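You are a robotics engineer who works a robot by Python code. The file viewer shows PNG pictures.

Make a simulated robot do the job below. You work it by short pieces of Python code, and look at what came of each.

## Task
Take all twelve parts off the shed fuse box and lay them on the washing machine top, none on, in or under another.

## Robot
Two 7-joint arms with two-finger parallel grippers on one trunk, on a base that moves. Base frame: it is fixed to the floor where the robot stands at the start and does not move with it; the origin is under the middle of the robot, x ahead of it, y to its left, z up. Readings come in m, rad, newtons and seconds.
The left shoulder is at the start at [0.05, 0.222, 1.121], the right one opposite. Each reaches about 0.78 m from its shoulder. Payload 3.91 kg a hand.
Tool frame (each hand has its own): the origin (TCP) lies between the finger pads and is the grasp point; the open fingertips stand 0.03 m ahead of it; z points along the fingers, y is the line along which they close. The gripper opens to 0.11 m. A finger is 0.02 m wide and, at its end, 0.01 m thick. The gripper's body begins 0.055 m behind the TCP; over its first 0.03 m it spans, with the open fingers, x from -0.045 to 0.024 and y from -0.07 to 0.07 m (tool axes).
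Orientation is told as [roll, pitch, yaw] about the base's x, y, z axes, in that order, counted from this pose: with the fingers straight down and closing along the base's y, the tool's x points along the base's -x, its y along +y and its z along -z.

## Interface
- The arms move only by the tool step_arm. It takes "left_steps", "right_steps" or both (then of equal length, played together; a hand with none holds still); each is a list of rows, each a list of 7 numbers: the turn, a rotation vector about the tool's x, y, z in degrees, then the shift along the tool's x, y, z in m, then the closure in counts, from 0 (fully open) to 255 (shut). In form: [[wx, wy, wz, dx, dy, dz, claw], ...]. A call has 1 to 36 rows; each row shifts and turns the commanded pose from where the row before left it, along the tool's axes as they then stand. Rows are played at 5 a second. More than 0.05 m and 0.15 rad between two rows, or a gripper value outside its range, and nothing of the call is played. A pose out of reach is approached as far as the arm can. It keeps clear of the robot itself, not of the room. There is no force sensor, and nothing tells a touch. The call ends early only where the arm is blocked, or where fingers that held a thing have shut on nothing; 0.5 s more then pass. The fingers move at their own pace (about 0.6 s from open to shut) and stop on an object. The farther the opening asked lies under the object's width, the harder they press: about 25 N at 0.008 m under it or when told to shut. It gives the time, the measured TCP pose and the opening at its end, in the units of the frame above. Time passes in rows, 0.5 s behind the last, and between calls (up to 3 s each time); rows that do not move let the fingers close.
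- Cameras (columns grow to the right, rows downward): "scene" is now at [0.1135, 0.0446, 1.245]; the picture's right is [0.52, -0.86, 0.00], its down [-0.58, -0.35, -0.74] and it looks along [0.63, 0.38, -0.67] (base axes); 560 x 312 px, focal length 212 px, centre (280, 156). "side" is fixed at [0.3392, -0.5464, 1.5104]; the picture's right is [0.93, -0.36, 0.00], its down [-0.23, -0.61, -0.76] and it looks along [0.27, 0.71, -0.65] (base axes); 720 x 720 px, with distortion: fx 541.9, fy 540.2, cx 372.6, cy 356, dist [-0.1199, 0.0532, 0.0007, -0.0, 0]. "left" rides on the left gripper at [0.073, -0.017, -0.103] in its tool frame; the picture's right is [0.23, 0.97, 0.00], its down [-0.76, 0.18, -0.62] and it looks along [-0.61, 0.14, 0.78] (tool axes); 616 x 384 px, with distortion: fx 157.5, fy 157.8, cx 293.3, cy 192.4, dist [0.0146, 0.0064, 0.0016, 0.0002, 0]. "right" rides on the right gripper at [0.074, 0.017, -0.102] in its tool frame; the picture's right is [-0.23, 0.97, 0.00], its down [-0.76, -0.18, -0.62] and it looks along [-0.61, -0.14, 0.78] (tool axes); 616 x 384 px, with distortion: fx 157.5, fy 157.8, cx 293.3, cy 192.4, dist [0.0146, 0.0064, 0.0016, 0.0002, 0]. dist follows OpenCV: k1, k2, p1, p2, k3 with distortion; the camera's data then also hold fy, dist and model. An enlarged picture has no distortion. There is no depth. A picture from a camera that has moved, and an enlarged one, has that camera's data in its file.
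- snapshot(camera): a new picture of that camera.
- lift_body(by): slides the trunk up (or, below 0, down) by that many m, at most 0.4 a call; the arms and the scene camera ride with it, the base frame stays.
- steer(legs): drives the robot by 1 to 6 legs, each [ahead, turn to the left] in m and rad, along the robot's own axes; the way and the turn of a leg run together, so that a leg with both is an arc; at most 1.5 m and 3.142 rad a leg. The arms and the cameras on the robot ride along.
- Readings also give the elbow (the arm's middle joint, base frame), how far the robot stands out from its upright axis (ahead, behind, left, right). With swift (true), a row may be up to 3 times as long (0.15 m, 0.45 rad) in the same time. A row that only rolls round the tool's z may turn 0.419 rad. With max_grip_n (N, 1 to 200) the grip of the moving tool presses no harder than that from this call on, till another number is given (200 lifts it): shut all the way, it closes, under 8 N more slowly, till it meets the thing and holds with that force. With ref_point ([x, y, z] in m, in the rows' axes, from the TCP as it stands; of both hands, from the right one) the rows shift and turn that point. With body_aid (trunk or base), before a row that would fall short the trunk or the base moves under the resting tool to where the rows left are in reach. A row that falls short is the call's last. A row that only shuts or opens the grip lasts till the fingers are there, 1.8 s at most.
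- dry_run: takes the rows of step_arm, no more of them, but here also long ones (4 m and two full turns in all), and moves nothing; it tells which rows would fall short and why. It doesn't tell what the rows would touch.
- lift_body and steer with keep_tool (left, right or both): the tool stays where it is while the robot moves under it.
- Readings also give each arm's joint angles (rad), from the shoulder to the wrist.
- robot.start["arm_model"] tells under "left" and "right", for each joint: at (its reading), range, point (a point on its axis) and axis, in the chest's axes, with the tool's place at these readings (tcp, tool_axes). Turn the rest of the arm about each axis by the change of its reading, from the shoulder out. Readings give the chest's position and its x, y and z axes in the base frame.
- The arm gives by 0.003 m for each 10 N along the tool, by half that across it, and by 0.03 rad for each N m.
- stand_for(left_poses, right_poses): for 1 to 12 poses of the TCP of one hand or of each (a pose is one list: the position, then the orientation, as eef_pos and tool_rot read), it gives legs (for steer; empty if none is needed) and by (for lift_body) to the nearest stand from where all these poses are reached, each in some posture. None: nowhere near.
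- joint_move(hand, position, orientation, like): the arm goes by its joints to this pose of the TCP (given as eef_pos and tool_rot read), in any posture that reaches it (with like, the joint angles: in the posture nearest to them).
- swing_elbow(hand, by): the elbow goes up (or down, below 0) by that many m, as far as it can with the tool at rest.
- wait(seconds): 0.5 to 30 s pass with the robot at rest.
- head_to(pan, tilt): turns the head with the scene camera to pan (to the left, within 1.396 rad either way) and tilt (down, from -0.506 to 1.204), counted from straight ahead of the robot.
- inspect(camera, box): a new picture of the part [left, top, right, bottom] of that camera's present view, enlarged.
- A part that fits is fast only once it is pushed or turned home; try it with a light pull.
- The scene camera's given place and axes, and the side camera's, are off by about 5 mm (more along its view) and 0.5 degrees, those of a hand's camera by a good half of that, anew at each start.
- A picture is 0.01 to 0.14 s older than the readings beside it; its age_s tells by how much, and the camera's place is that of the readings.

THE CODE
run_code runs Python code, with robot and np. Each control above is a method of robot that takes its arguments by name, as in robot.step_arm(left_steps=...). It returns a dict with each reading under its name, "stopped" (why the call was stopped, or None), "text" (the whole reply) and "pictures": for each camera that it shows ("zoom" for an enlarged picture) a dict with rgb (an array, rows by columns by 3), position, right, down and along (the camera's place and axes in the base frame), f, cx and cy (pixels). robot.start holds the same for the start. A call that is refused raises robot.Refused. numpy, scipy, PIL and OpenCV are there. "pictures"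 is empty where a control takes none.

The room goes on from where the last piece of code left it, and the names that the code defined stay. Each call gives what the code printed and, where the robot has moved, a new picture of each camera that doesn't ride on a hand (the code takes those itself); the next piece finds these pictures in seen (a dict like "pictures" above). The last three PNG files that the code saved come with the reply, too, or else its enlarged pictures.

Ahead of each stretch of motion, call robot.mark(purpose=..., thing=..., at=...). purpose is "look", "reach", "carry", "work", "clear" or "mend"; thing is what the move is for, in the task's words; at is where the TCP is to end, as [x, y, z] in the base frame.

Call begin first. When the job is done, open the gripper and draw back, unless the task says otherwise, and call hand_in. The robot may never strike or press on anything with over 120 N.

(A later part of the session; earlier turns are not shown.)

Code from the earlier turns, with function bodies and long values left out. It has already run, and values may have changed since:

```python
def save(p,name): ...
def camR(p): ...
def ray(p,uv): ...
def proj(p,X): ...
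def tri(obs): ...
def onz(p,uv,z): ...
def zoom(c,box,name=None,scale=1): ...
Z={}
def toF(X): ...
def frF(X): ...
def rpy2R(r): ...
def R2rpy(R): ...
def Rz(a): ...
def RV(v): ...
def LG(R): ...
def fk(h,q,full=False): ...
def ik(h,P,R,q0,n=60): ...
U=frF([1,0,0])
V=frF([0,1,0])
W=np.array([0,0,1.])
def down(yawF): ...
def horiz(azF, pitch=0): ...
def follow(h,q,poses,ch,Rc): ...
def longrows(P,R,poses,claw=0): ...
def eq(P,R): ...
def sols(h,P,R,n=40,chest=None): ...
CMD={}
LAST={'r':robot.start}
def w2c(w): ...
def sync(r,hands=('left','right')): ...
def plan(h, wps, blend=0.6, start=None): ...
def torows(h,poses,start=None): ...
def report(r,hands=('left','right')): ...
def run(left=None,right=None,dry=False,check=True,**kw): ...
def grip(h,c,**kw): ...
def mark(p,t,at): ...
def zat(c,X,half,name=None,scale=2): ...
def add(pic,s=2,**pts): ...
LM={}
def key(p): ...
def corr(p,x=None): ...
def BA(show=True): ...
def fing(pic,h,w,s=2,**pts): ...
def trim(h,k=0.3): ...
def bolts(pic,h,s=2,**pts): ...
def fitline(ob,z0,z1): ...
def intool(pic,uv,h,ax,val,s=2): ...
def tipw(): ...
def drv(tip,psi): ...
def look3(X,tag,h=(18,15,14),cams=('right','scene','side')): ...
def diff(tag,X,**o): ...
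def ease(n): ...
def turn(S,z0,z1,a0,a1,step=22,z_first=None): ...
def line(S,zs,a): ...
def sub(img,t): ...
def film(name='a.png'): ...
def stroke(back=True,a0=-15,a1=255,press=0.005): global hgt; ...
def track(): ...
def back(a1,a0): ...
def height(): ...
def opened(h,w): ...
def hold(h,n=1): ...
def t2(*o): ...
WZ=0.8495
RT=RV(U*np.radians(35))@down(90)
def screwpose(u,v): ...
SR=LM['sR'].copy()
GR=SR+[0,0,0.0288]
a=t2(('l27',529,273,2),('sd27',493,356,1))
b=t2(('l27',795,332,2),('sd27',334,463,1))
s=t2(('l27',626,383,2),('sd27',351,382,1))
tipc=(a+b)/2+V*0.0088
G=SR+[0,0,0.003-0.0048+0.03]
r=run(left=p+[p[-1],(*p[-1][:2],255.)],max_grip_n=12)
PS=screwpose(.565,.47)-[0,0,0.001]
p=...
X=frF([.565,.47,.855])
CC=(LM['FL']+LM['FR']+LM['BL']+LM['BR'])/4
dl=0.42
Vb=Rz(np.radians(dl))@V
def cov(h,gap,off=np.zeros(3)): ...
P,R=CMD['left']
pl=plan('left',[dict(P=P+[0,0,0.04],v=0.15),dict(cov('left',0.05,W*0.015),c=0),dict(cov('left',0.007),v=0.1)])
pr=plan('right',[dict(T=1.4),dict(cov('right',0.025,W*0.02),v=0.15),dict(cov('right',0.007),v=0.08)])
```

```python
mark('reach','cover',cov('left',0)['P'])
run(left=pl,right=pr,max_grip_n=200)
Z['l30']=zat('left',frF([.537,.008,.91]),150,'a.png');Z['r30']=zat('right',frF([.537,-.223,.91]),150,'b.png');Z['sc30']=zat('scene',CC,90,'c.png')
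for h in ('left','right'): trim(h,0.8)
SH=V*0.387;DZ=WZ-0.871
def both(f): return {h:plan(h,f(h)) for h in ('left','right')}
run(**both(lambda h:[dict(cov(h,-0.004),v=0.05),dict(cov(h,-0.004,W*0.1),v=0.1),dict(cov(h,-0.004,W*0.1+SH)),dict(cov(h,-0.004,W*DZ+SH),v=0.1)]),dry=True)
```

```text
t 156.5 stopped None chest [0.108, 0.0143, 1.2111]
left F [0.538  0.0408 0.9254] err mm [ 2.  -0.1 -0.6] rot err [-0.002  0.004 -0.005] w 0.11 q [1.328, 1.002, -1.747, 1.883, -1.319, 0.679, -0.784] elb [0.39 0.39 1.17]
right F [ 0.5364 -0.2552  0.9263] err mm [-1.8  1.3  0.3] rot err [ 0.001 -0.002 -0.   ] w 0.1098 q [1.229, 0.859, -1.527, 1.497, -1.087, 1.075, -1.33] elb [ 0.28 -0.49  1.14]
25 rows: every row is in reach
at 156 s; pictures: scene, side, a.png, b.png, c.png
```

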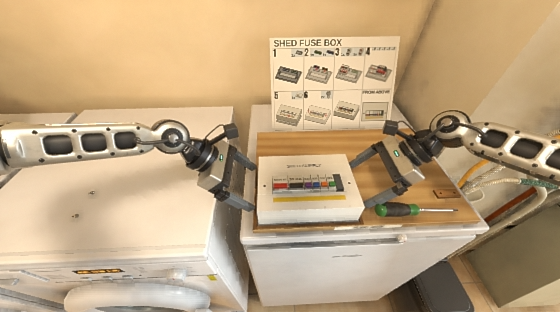

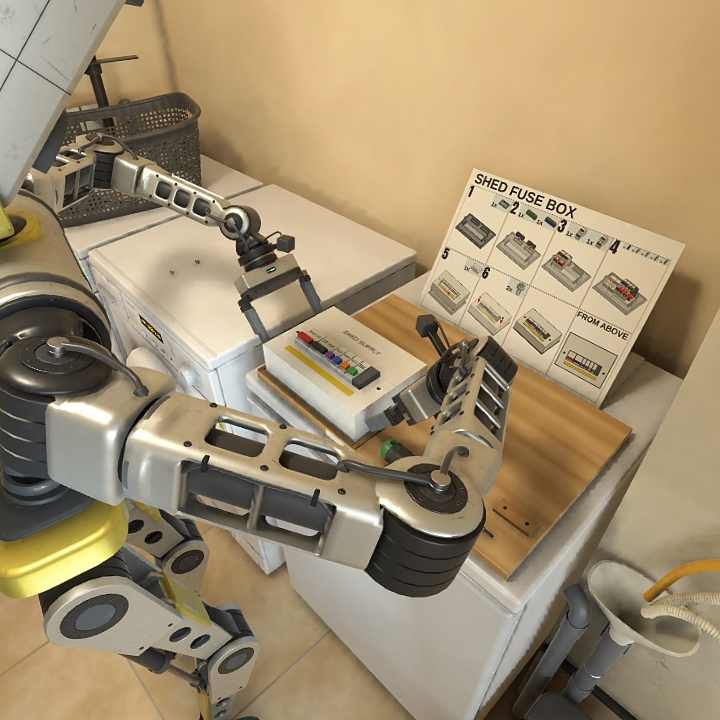

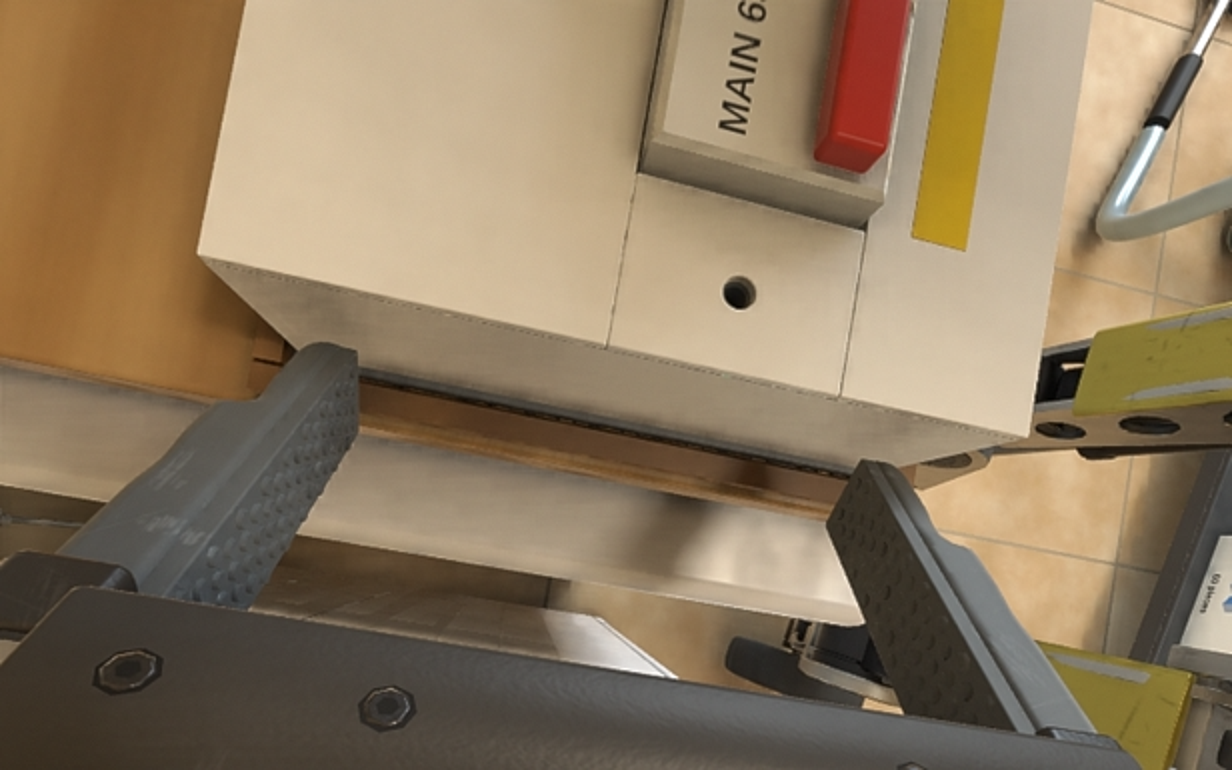

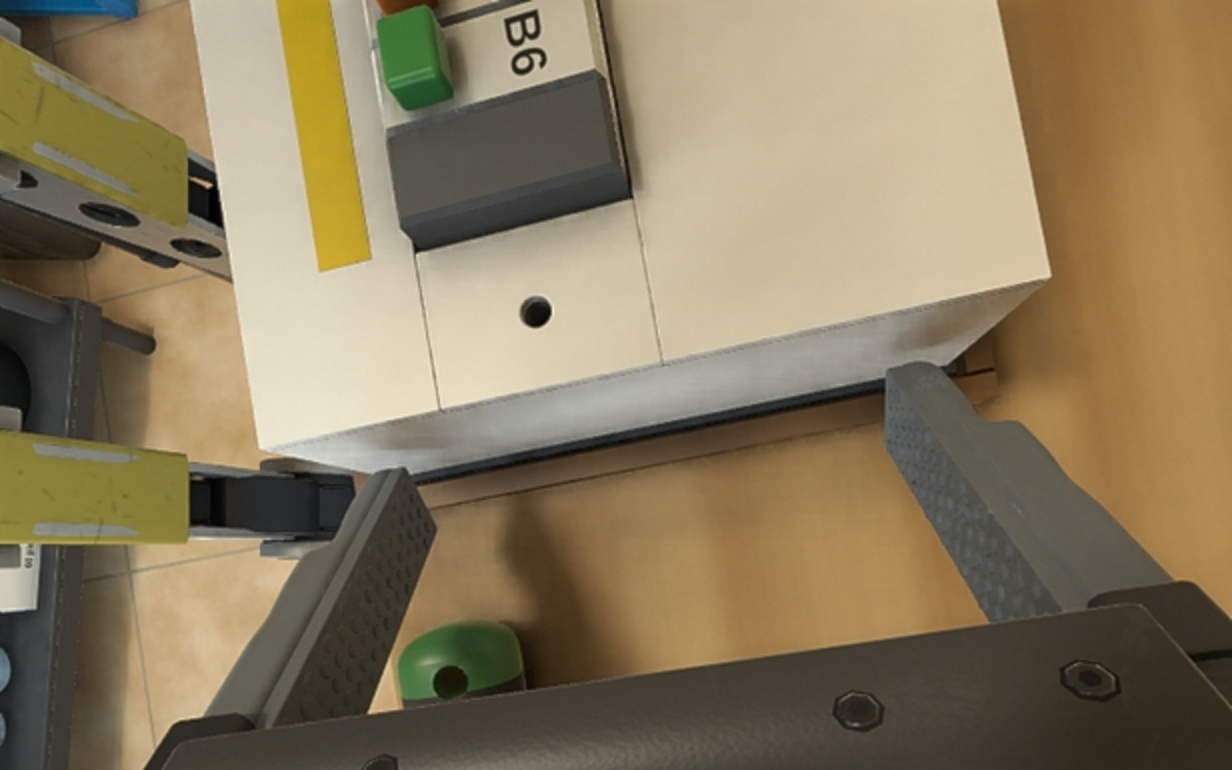

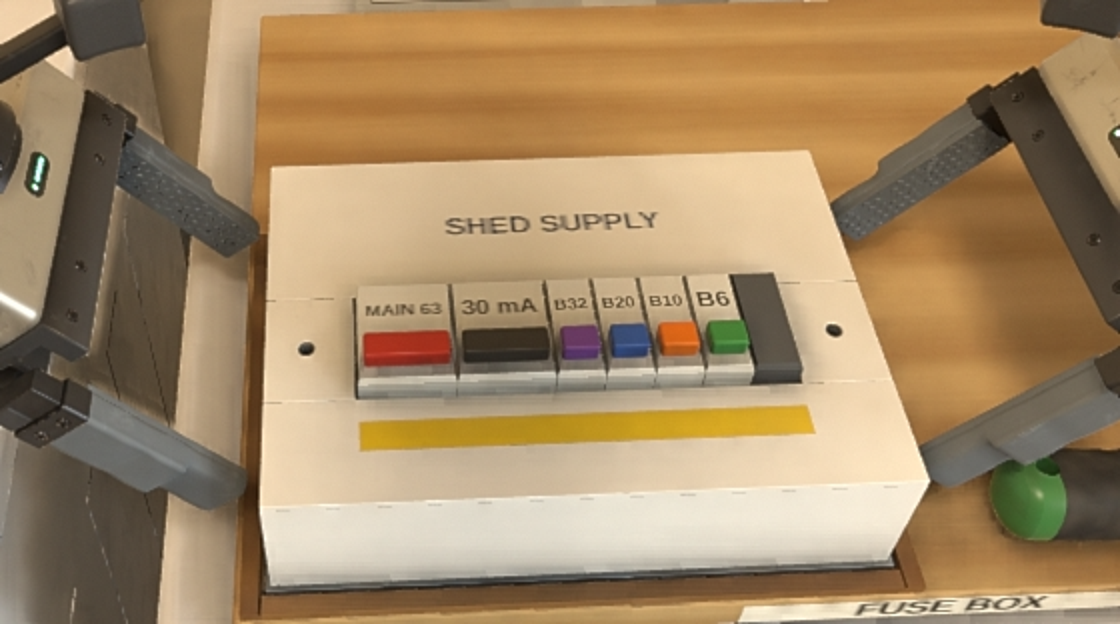

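```python
mark('carry','cover',cov('left',0,W*DZ+SH)['P'])
SQ=-0.005
r=run(**both(lambda h:[dict(cov(h,SQ),v=0.025),dict(T=0.5),dict(cov(h,SQ,W*0.022),v=0.03)]))
def sep(r): return (np.array(r['left_eef_pos'])-r['right_eef_pos'])@Vb-2*(0.1155+0.0262)
print('sep',sep(r))
Z['l31']=zat('left',frF([.537,.008,.93]),150,'a.png');Z['r31']=zat('right',frF([.537,-.223,.93]),150,'b.png');Z['sc31']=zat('scene',CC,100,'c.png')
```

```text
t 159.4 stopped None chest [0.1081, 0.0139, 1.2112]
left F [0.5353 0.0272 0.9496] err mm [-0.8 -1.7  1.6] rot err [ 0.004 -0.003 -0.005] w 0.11 q [1.381, 0.99, -1.733, 1.927, -1.358, 0.71, -0.684] elb [0.4  0.39 1.17]
right F [ 0.5392 -0.2463  0.9482] err mm [ 1.1 -1.8  0.2] rot err [-0.005 -0.002  0.005] w 0.1097 q [1.269, 0.855, -1.515, 1.534, -1.094, 1.096, -1.267] elb [ 0.29 -0.5   1.15]
sep -0.00991042443328316
at 159 s; pictures: scene, side, a.png, b.png, c.png
```

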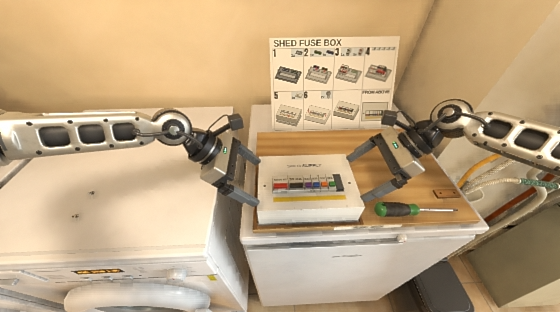

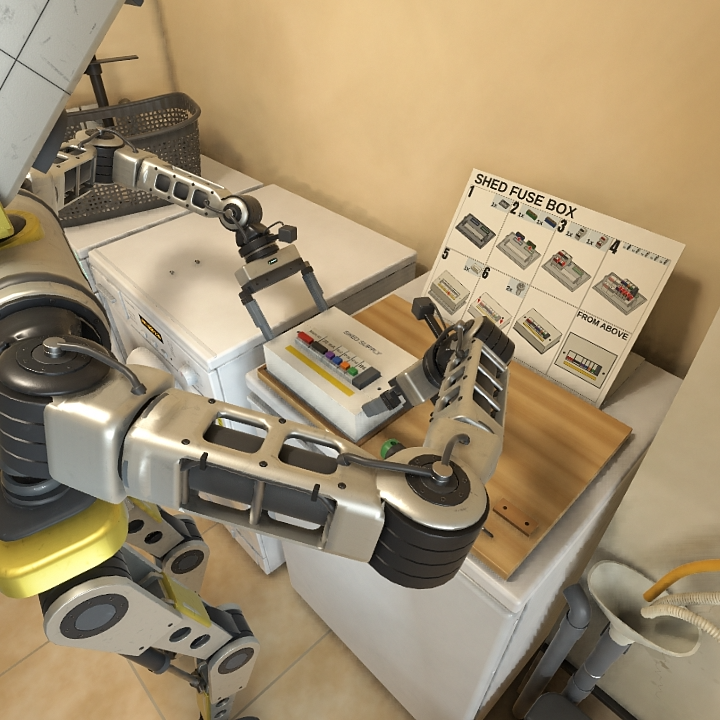

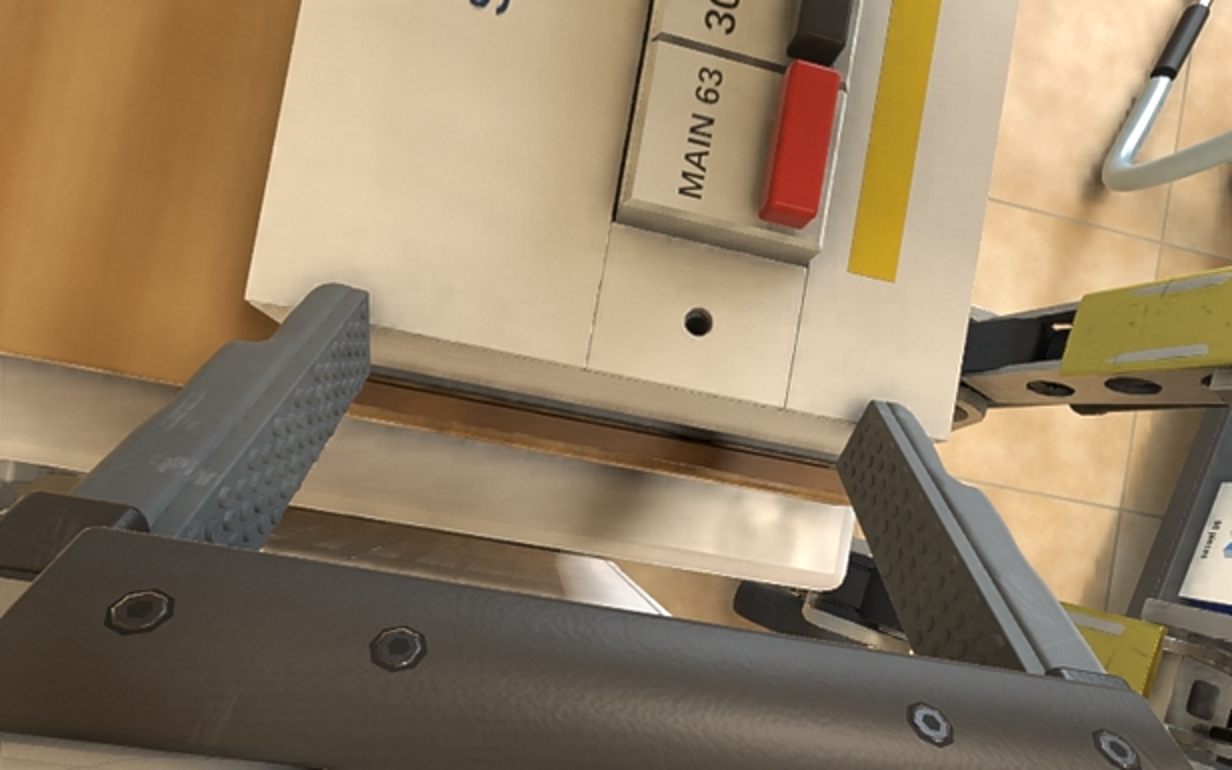

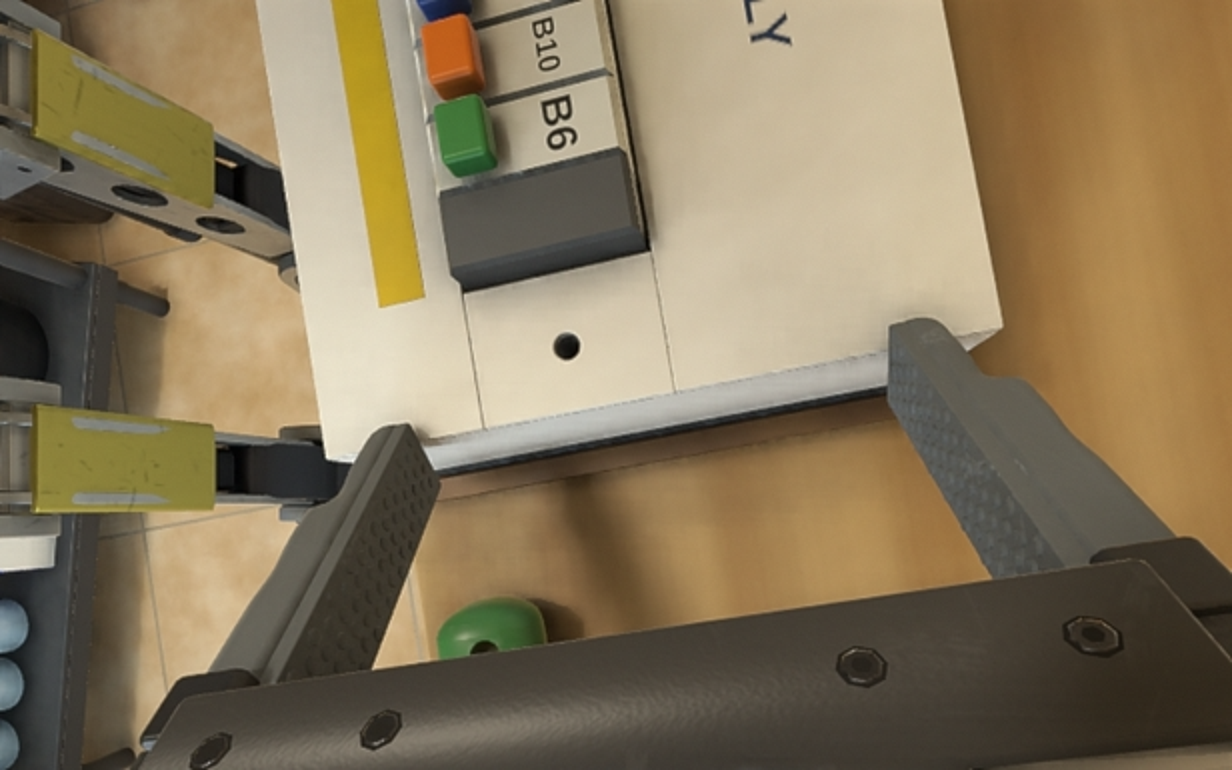

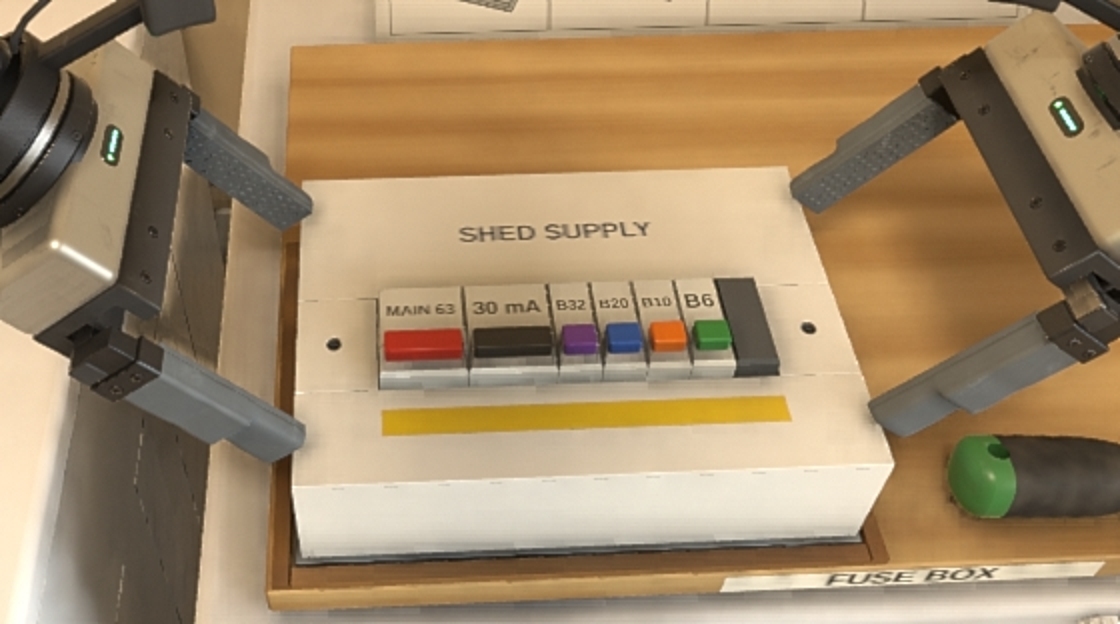

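```python
Z['sd32']=zat('side',frF([.53,-.11,.92]),95,'a.png')
Z['sd32b']=zat('side',frF([.456,0.0,.875]),20,'b.png',1)
Z['sc32']=zat('scene',frF([.53,-.11,.92]),75,'c.png')
for nm,(x,y) in dict(FL=(132,597),yFL=(310,612),red=(455,545),green=(810,795),txt=(880,580),frame=(120,790),board=(1112,213)).items():
    x//=2;y//=2;q,mx=sub(Z['sd32']['rgb'],np.ascontiguousarray(Z['sd1']['rgb'][y-20:y+20,x-20:x+20]));print(nm,q-[x-20,y-20],round(mx,2))
print(Z['sd32']['f']/0.88/1000,'px/mm')
```

```text
FL [434.8574 140.9249] 0.83
yFL [2.2887 0.1563] 0.99
red [0.7963 0.1344] 0.99
green [0.887  0.7667] 0.97
txt [2.5666 0.7214] 0.9
frame [0.0329 0.0205] 0.97
board [-0.0029 -0.0081] 1.0
2.303181818181818 px/mm
at 159 s; pictures: a.png, b.png, c.png
```

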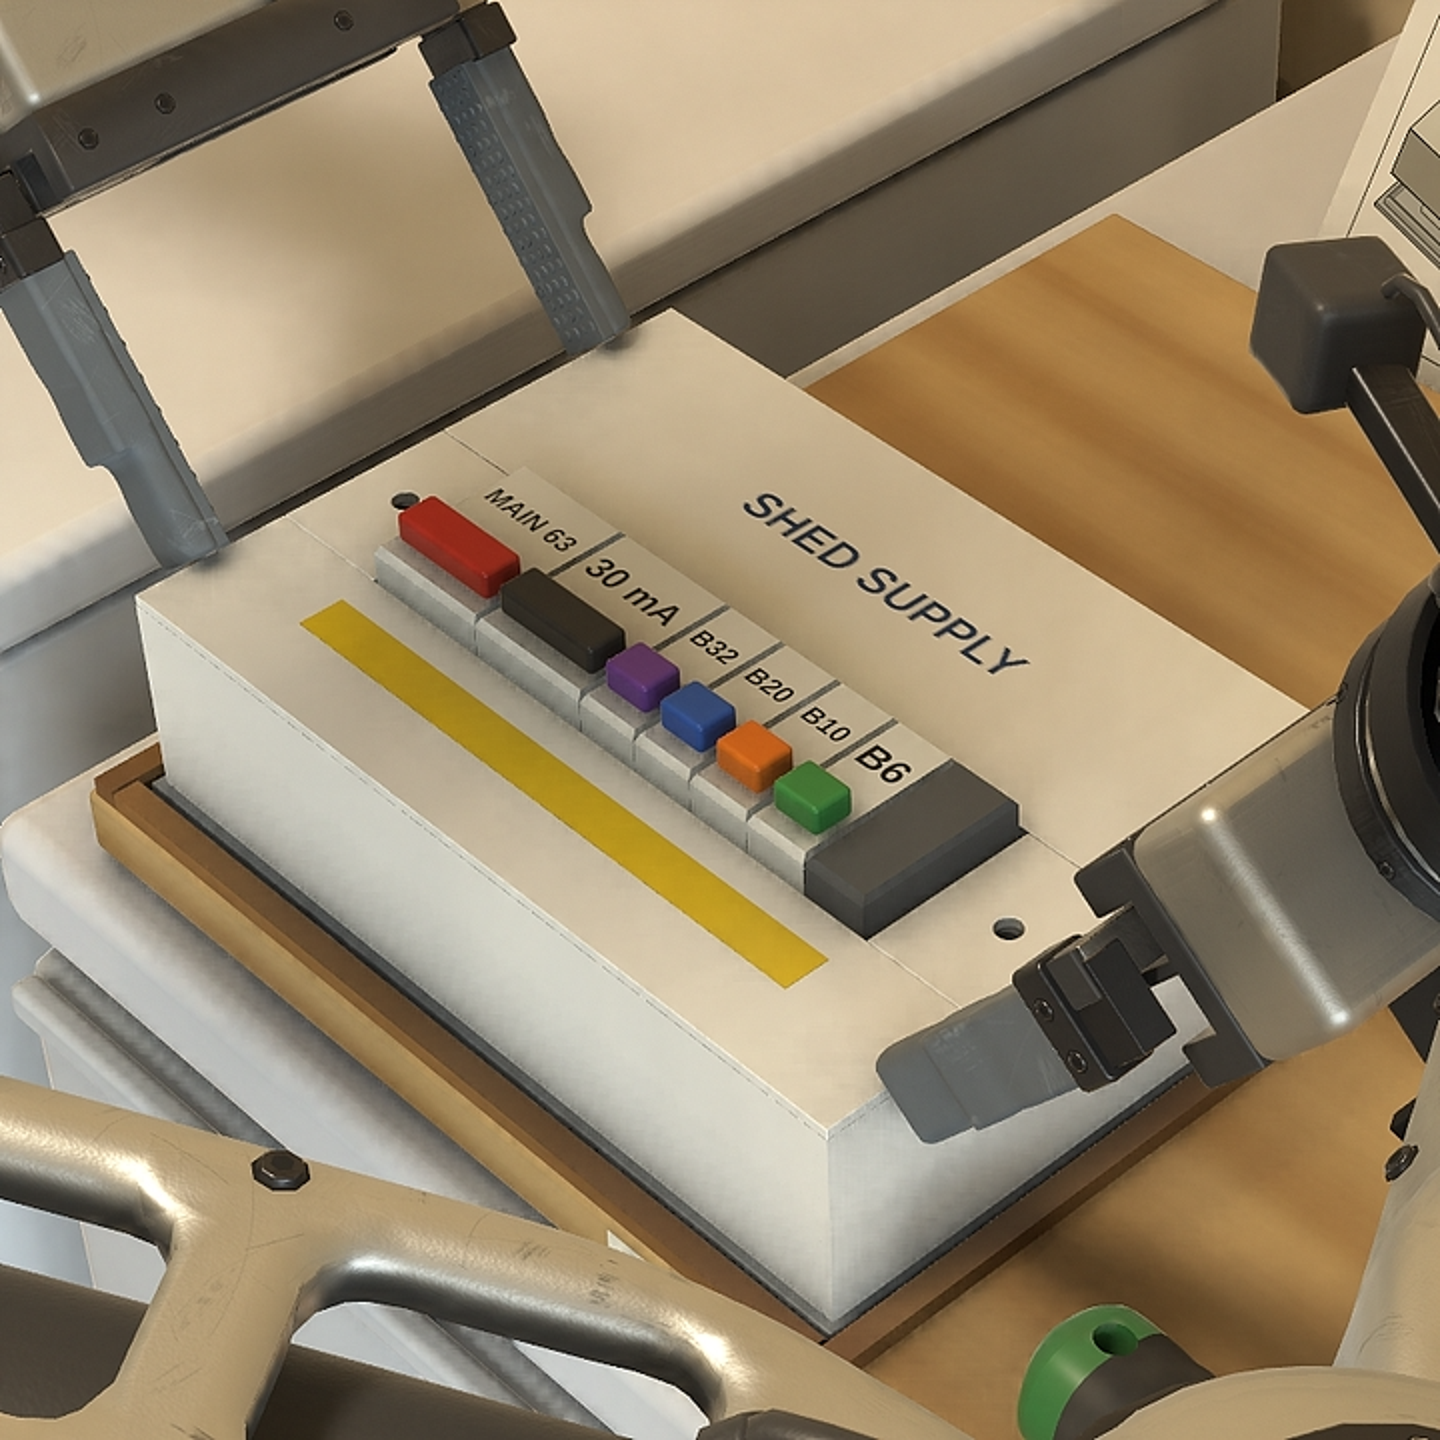

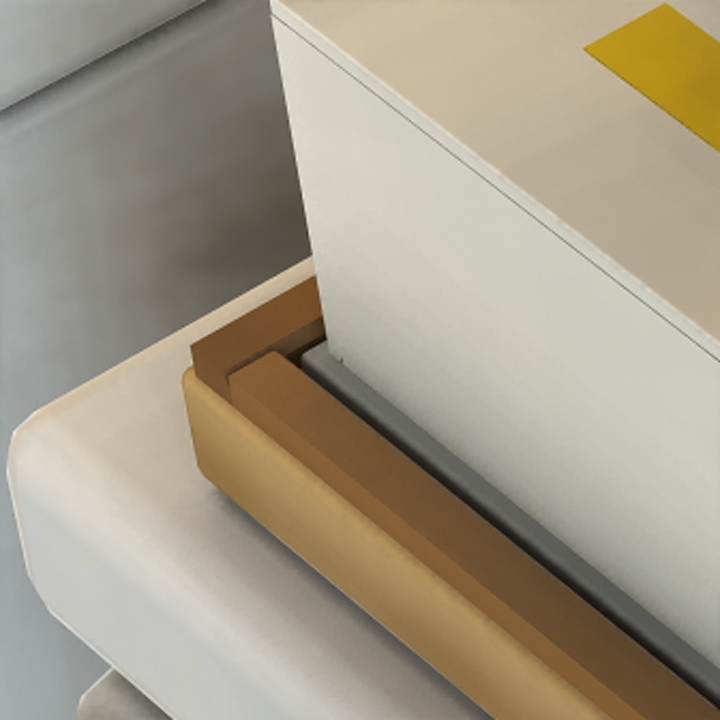

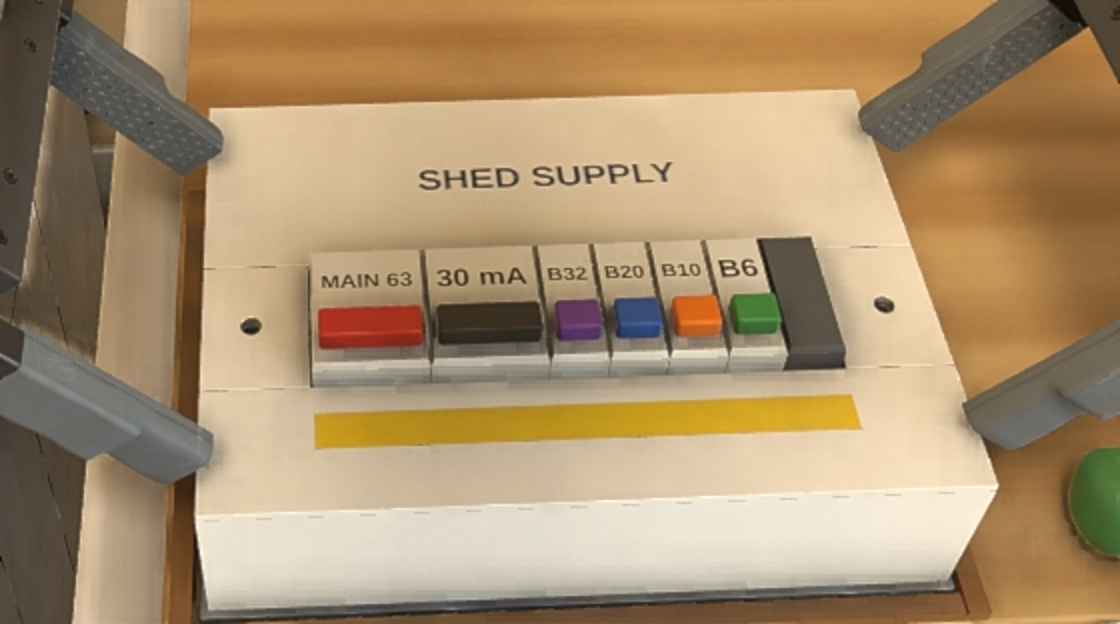

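```python
for h in ('left','right'): trim(h,0.7)
CC=CC+frF([0.0005,-0.0007,0]);LO=-0.010*W
mark('mend','cover',cov('left',0,LO)['P'])
SQ=-0.008
r=run(**both(lambda h:[dict(cov(h,0.004,W*0.02),v=0.04),dict(cov(h,0.004,LO),v=0.07),dict(cov(h,SQ,LO),v=0.025)]))
print('sep',sep(r))
Z['l33']=zat('left',frF([.48,.008,.90]),50,'a.png');Z['sd33']=zat('side',frF([.477,-.223,.9]),20,'b.png',1);Z['sc33']=zat('scene',CC,90,'c.png')
```

```text
t 161.3 stopped None chest [0.1079, 0.0142, 1.211]
left F [0.5372 0.0338 0.9145] err mm [ 0.6  8.6 -1.5] rot err [ 0.019  0.    -0.002] w 0.11 q [1.309, 0.969, -1.751, 1.868, -1.381, 0.667, -0.737] elb [0.4  0.39 1.16]
right F [ 0.5392 -0.2496  0.9142] err mm [ 0.6 -7.4 -1.8] rot err [-0.012 -0.    -0.001] w 0.1097 q [1.208, 0.834, -1.524, 1.48, -1.114, 1.063, -1.321] elb [ 0.29 -0.49  1.14]
sep 1.2229728266144324e-05
at 161 s; pictures: scene, side, a.png, b.png, c.png
```

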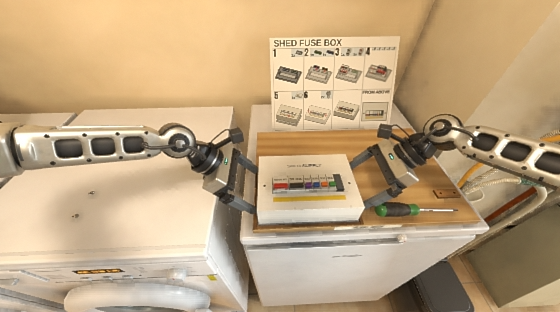

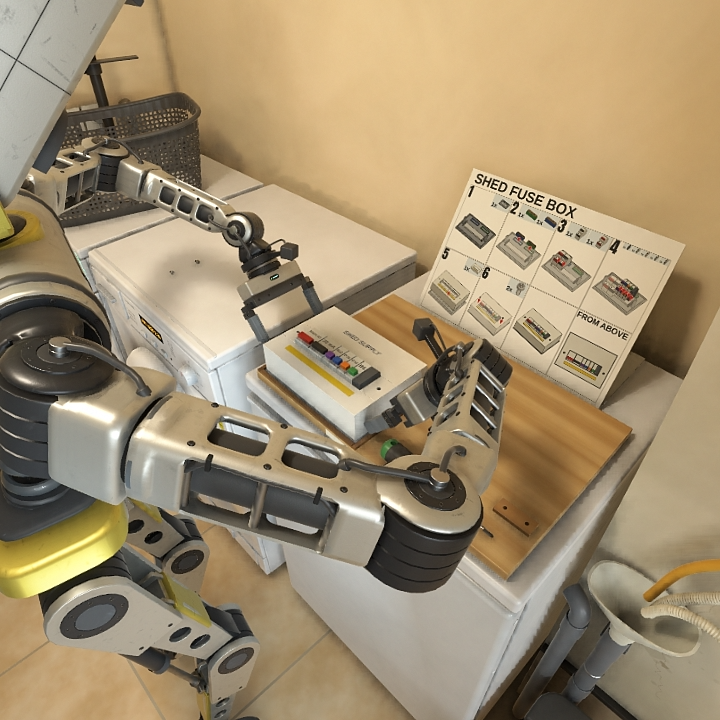

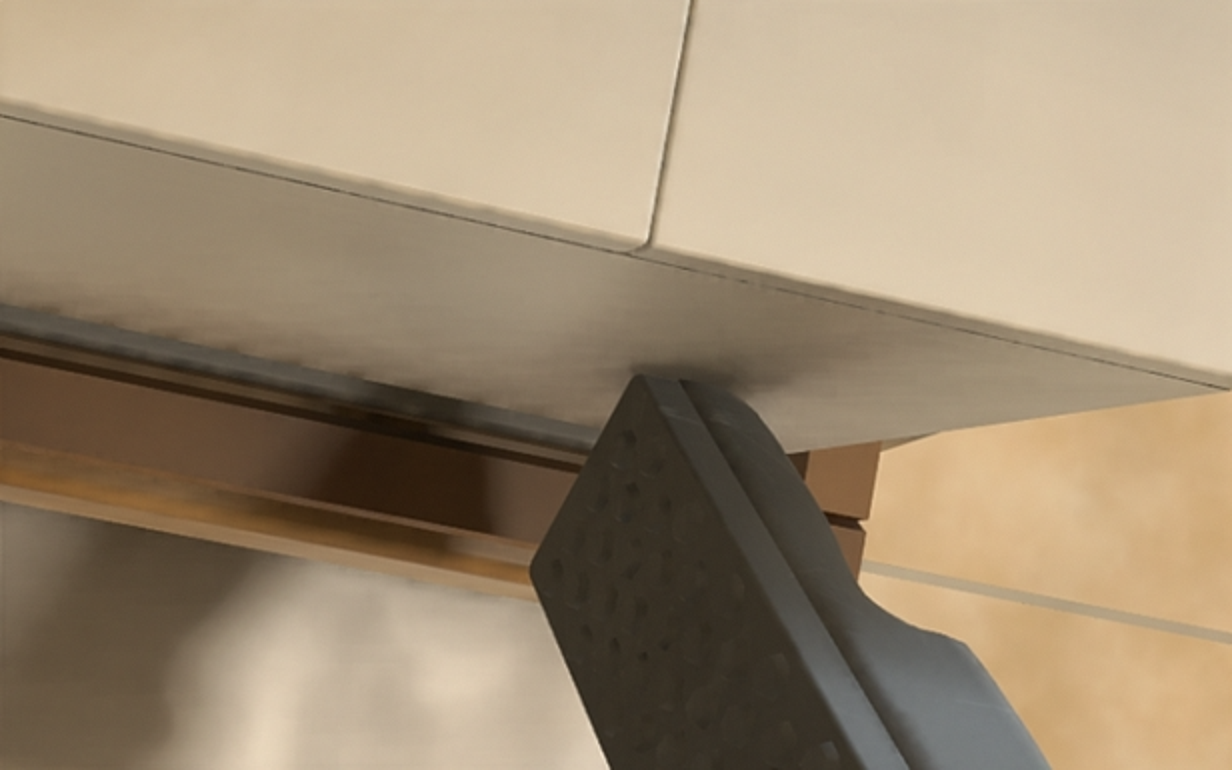

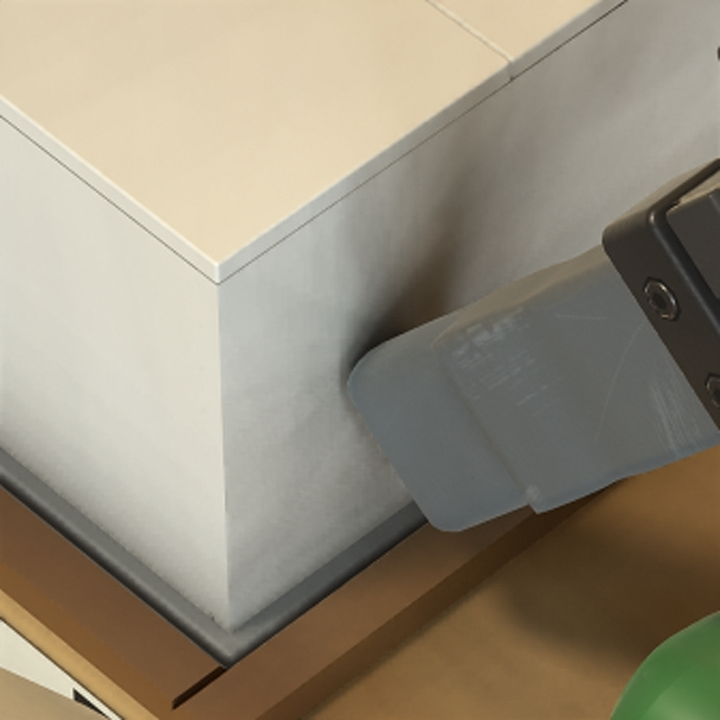

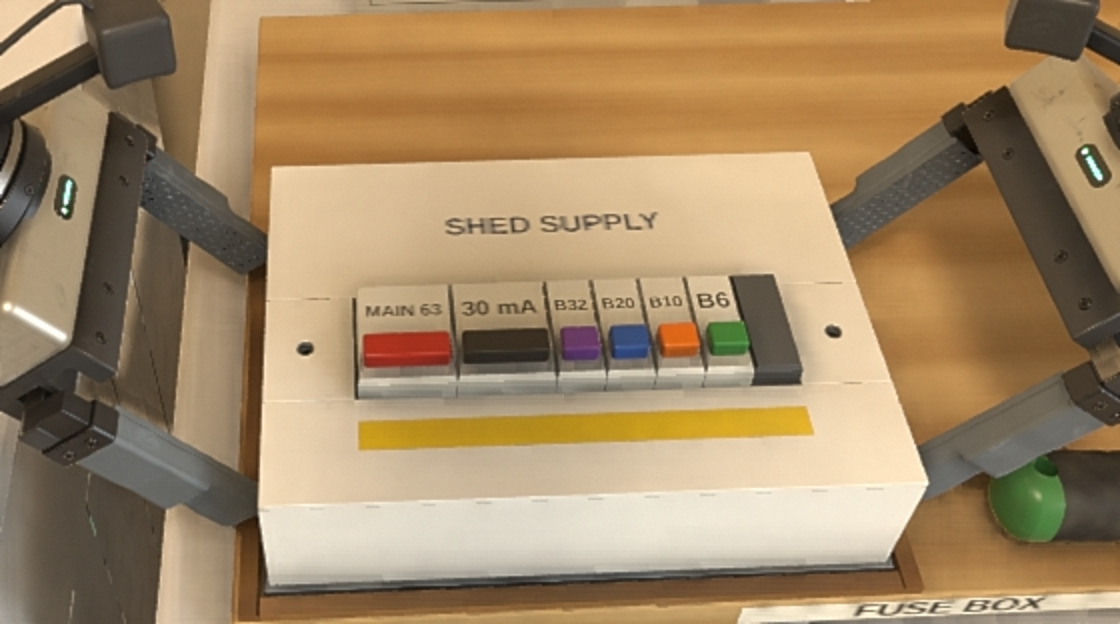

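```python
Z['sd34']=zat('side',frF([.53,-.11,.92]),95)
def moved(new,old):
    for nm,(x,y) in dict(yFL=(315,612),yFR=(805,972),red=(455,545),green=(810,795),txt=(880,580),BL=(668,318)).items():
        x//=2;y//=2;q,mx=sub(Z[new]['rgb'],np.ascontiguousarray(Z[old]['rgb'][y-16:y+16,x-16:x+16]));print(nm,(q-[x-16,y-16]).round(1),round(mx,2),end='; ')
    print()
r=run(**both(lambda h:[dict(cov(h,SQ,LO+W*0.007),v=0.02)]))
print('sep',sep(r))
Z['sd35']=zat('side',frF([.53,-.11,.92]),95,'a.png');moved('sd35','sd34')
Z['sc35']=zat('scene',CC,90,'c.png')
```

```text
t 162.6 stopped None chest [0.107, 0.0135, 1.2105]
left F [0.5374 0.0343 0.9196] err mm [ 0.8  9.1 -3.4] rot err [ 0.02  -0.001 -0.001] w 0.11 q [1.323, 0.974, -1.747, 1.881, -1.382, 0.681, -0.721] elb [0.4  0.39 1.16]
right F [ 0.5382 -0.2506  0.9221] err mm [-0.3 -8.3 -0.9] rot err [-0.017  0.001 -0.002] w 0.1098 q [1.244, 0.841, -1.557, 1.496, -1.094, 1.058, -1.311] elb [ 0.29 -0.49  1.14]
sep 0.0014673008098686768
yFL [-0. -0.] 1.0; yFR [-0.2 -0. ] 0.99; red [ 0. -0.] 1.0; green [0. 0.] 1.0; txt [-0.1  0. ] 1.0; BL [ 0. -0.] 1.0;
at 163 s; pictures: scene, side, a.png, c.png
```

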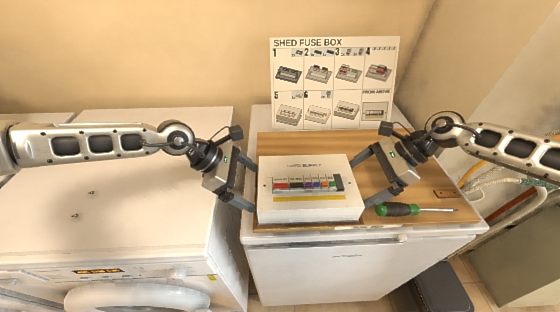

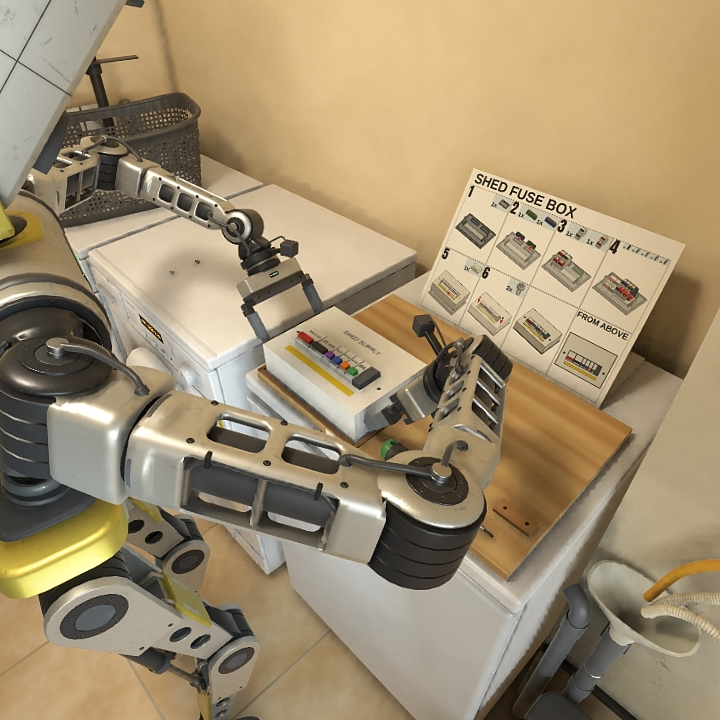

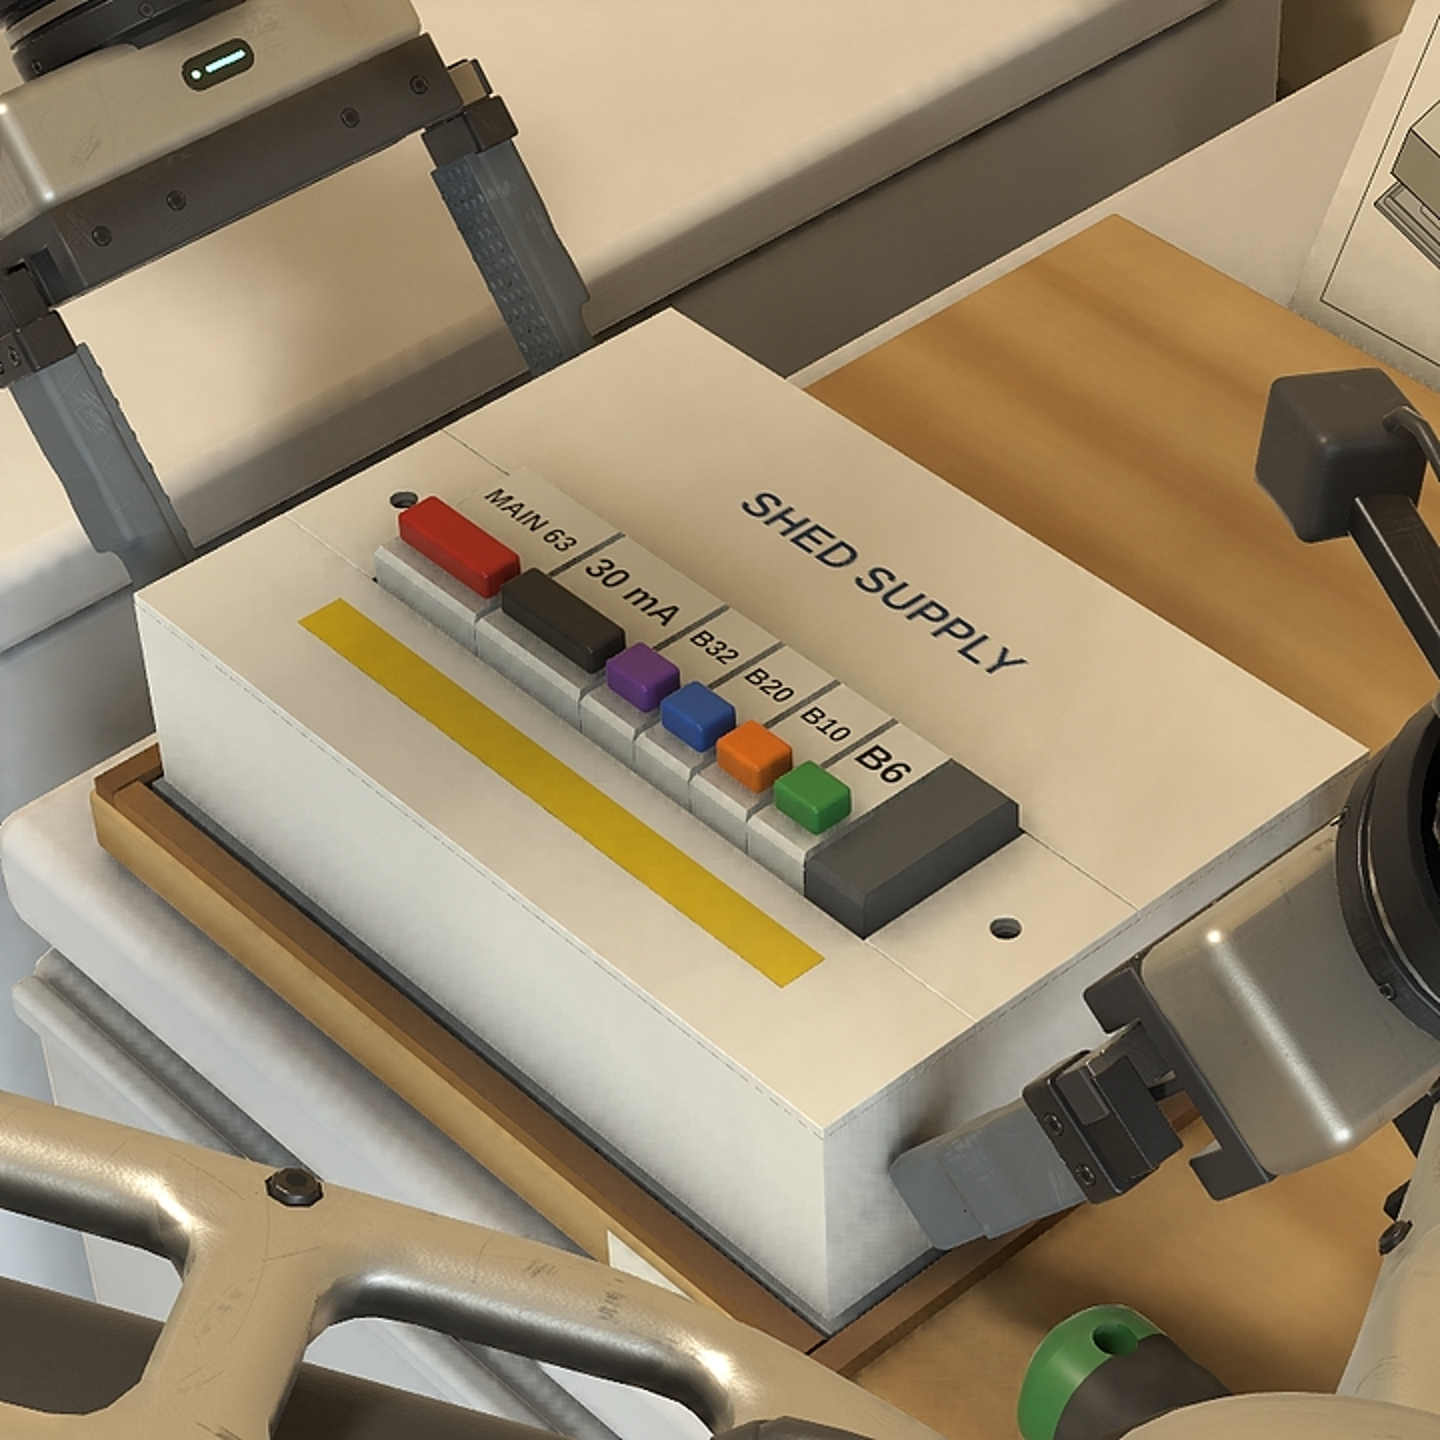

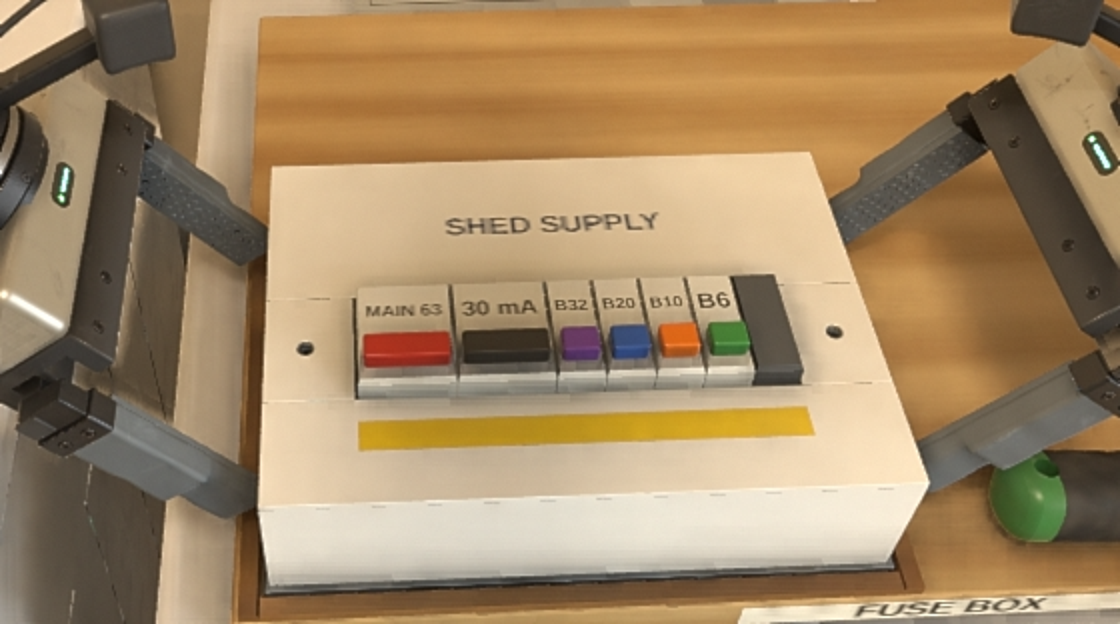

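```python
r=LAST['r'];print(r['text'])
ch=np.array([0.1078,0.014,1.2111]);Rc=Rz(0.2484)
data={'left':[([1.328, 1.002, -1.747, 1.883, -1.319, 0.679, -0.784],[0.538,0.0408,0.9254]),([1.381, 0.99, -1.733, 1.927, -1.358, 0.71, -0.684],[0.5353,0.0272,0.9496]),([1.309, 0.969, -1.751, 1.868, -1.381, 0.667, -0.737],[0.5372,0.0338,0.9145]),([1.323, 0.974, -1.747, 1.881, -1.382, 0.681, -0.721],[0.5374,0.0343,0.9196])],
'right':[([1.229, 0.859, -1.527, 1.497, -1.087, 1.075, -1.33],[0.5364,-0.2552,0.9263]),([1.269, 0.855, -1.515, 1.534, -1.094, 1.096, -1.267],[0.5392,-0.2463,0.9482]),([1.208, 0.834, -1.524, 1.48, -1.114, 1.063, -1.321],[0.5392,-0.2496,0.9142]),([1.244, 0.841, -1.557, 1.496, -1.094, 1.058, -1.311],[0.5382,-0.2506,0.9221])]}
for h in data:
    print(h,'cmd',toF(CMD[h][0]))
    for q,e in data[h]:
        p,R=fk(h,q);print(toF(Rc@p+ch),((np.array(e)-toF(Rc@p+ch))*1e3).round(1),toF(LG(Rc@R@CMD[h][1].T)).round(3))
```

```text
t: 162.6
left_eef_pos: [0.4817, 0.2407, 0.9196]
left_tool_rot: [-0.002, 0.678, 1.975]
left_width: 0.11
left_joint angles: [1.323, 0.974, -1.747, 1.881, -1.382, 0.681, -0.721]
left_elbow: [0.2145, 0.5138, 1.1611]
right_eef_pos: [0.5933, -0.0214, 0.9221]
right_tool_rot: [-0.002, 0.681, -1.167]
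right_width: 0.1098
right_joint angles: [1.244, 0.841, -1.557, 1.496, -1.094, 1.058, -1.311]
right_elbow: [0.4543, -0.3423, 1.1414]
left joints allow a turn about the tool's z of: [2.269, -4.363]
right joints allow a turn about the tool's z of: [4.887, -1.745]
trunk travel left (down, up): [-0.453, 0.029]
robot x, y, heading: [0.1047, 0.0163, 0.251]
stands out: [0.539, 0.293, 0.523, 0.493]
chest position: [0.107, 0.0135, 1.2105]
chest axes: [[0.9693, 0.2459, 0.0], [-0.2459, 0.9693, 0.0], [0.0, 0.0, 1.0]]
head pan, tilt: [0.12, 0.801]
left cmd [0.5366 0.0252 0.923 ]
[0.5365 0.0409 0.9252] [ 1.5 -0.1  0.2] [-0.001  0.006 -0.005]
[0.5355 0.0287 0.9494] [-0.2 -1.5  0.2] [ 0.004 -0.004 -0.003]
[0.5374 0.0348 0.9137] [-0.2 -1.   0.8] [ 0.02  -0.002 -0.001]
[0.5368 0.0344 0.9203] [ 0.6 -0.1 -0.7] [ 0.022 -0.001 -0.002]
right cmd [ 0.5385 -0.2422  0.923 ]
[ 0.5376 -0.2557  0.9263] [-1.2  0.5  0. ] [-0.002 -0.003 -0.001]
[ 0.5396 -0.2455  0.9489] [-0.4 -0.8 -0.7] [-0.002 -0.003  0.002]
[ 0.5396 -0.2505  0.9152] [-0.4  0.9 -1. ] [-0.013 -0.001 -0.002]
[ 0.5385 -0.2498  0.922 ] [-0.3 -0.8  0.1] [-0.015  0.003 -0.002]
at 163 s; pictures: none, as the robot has not moved
```

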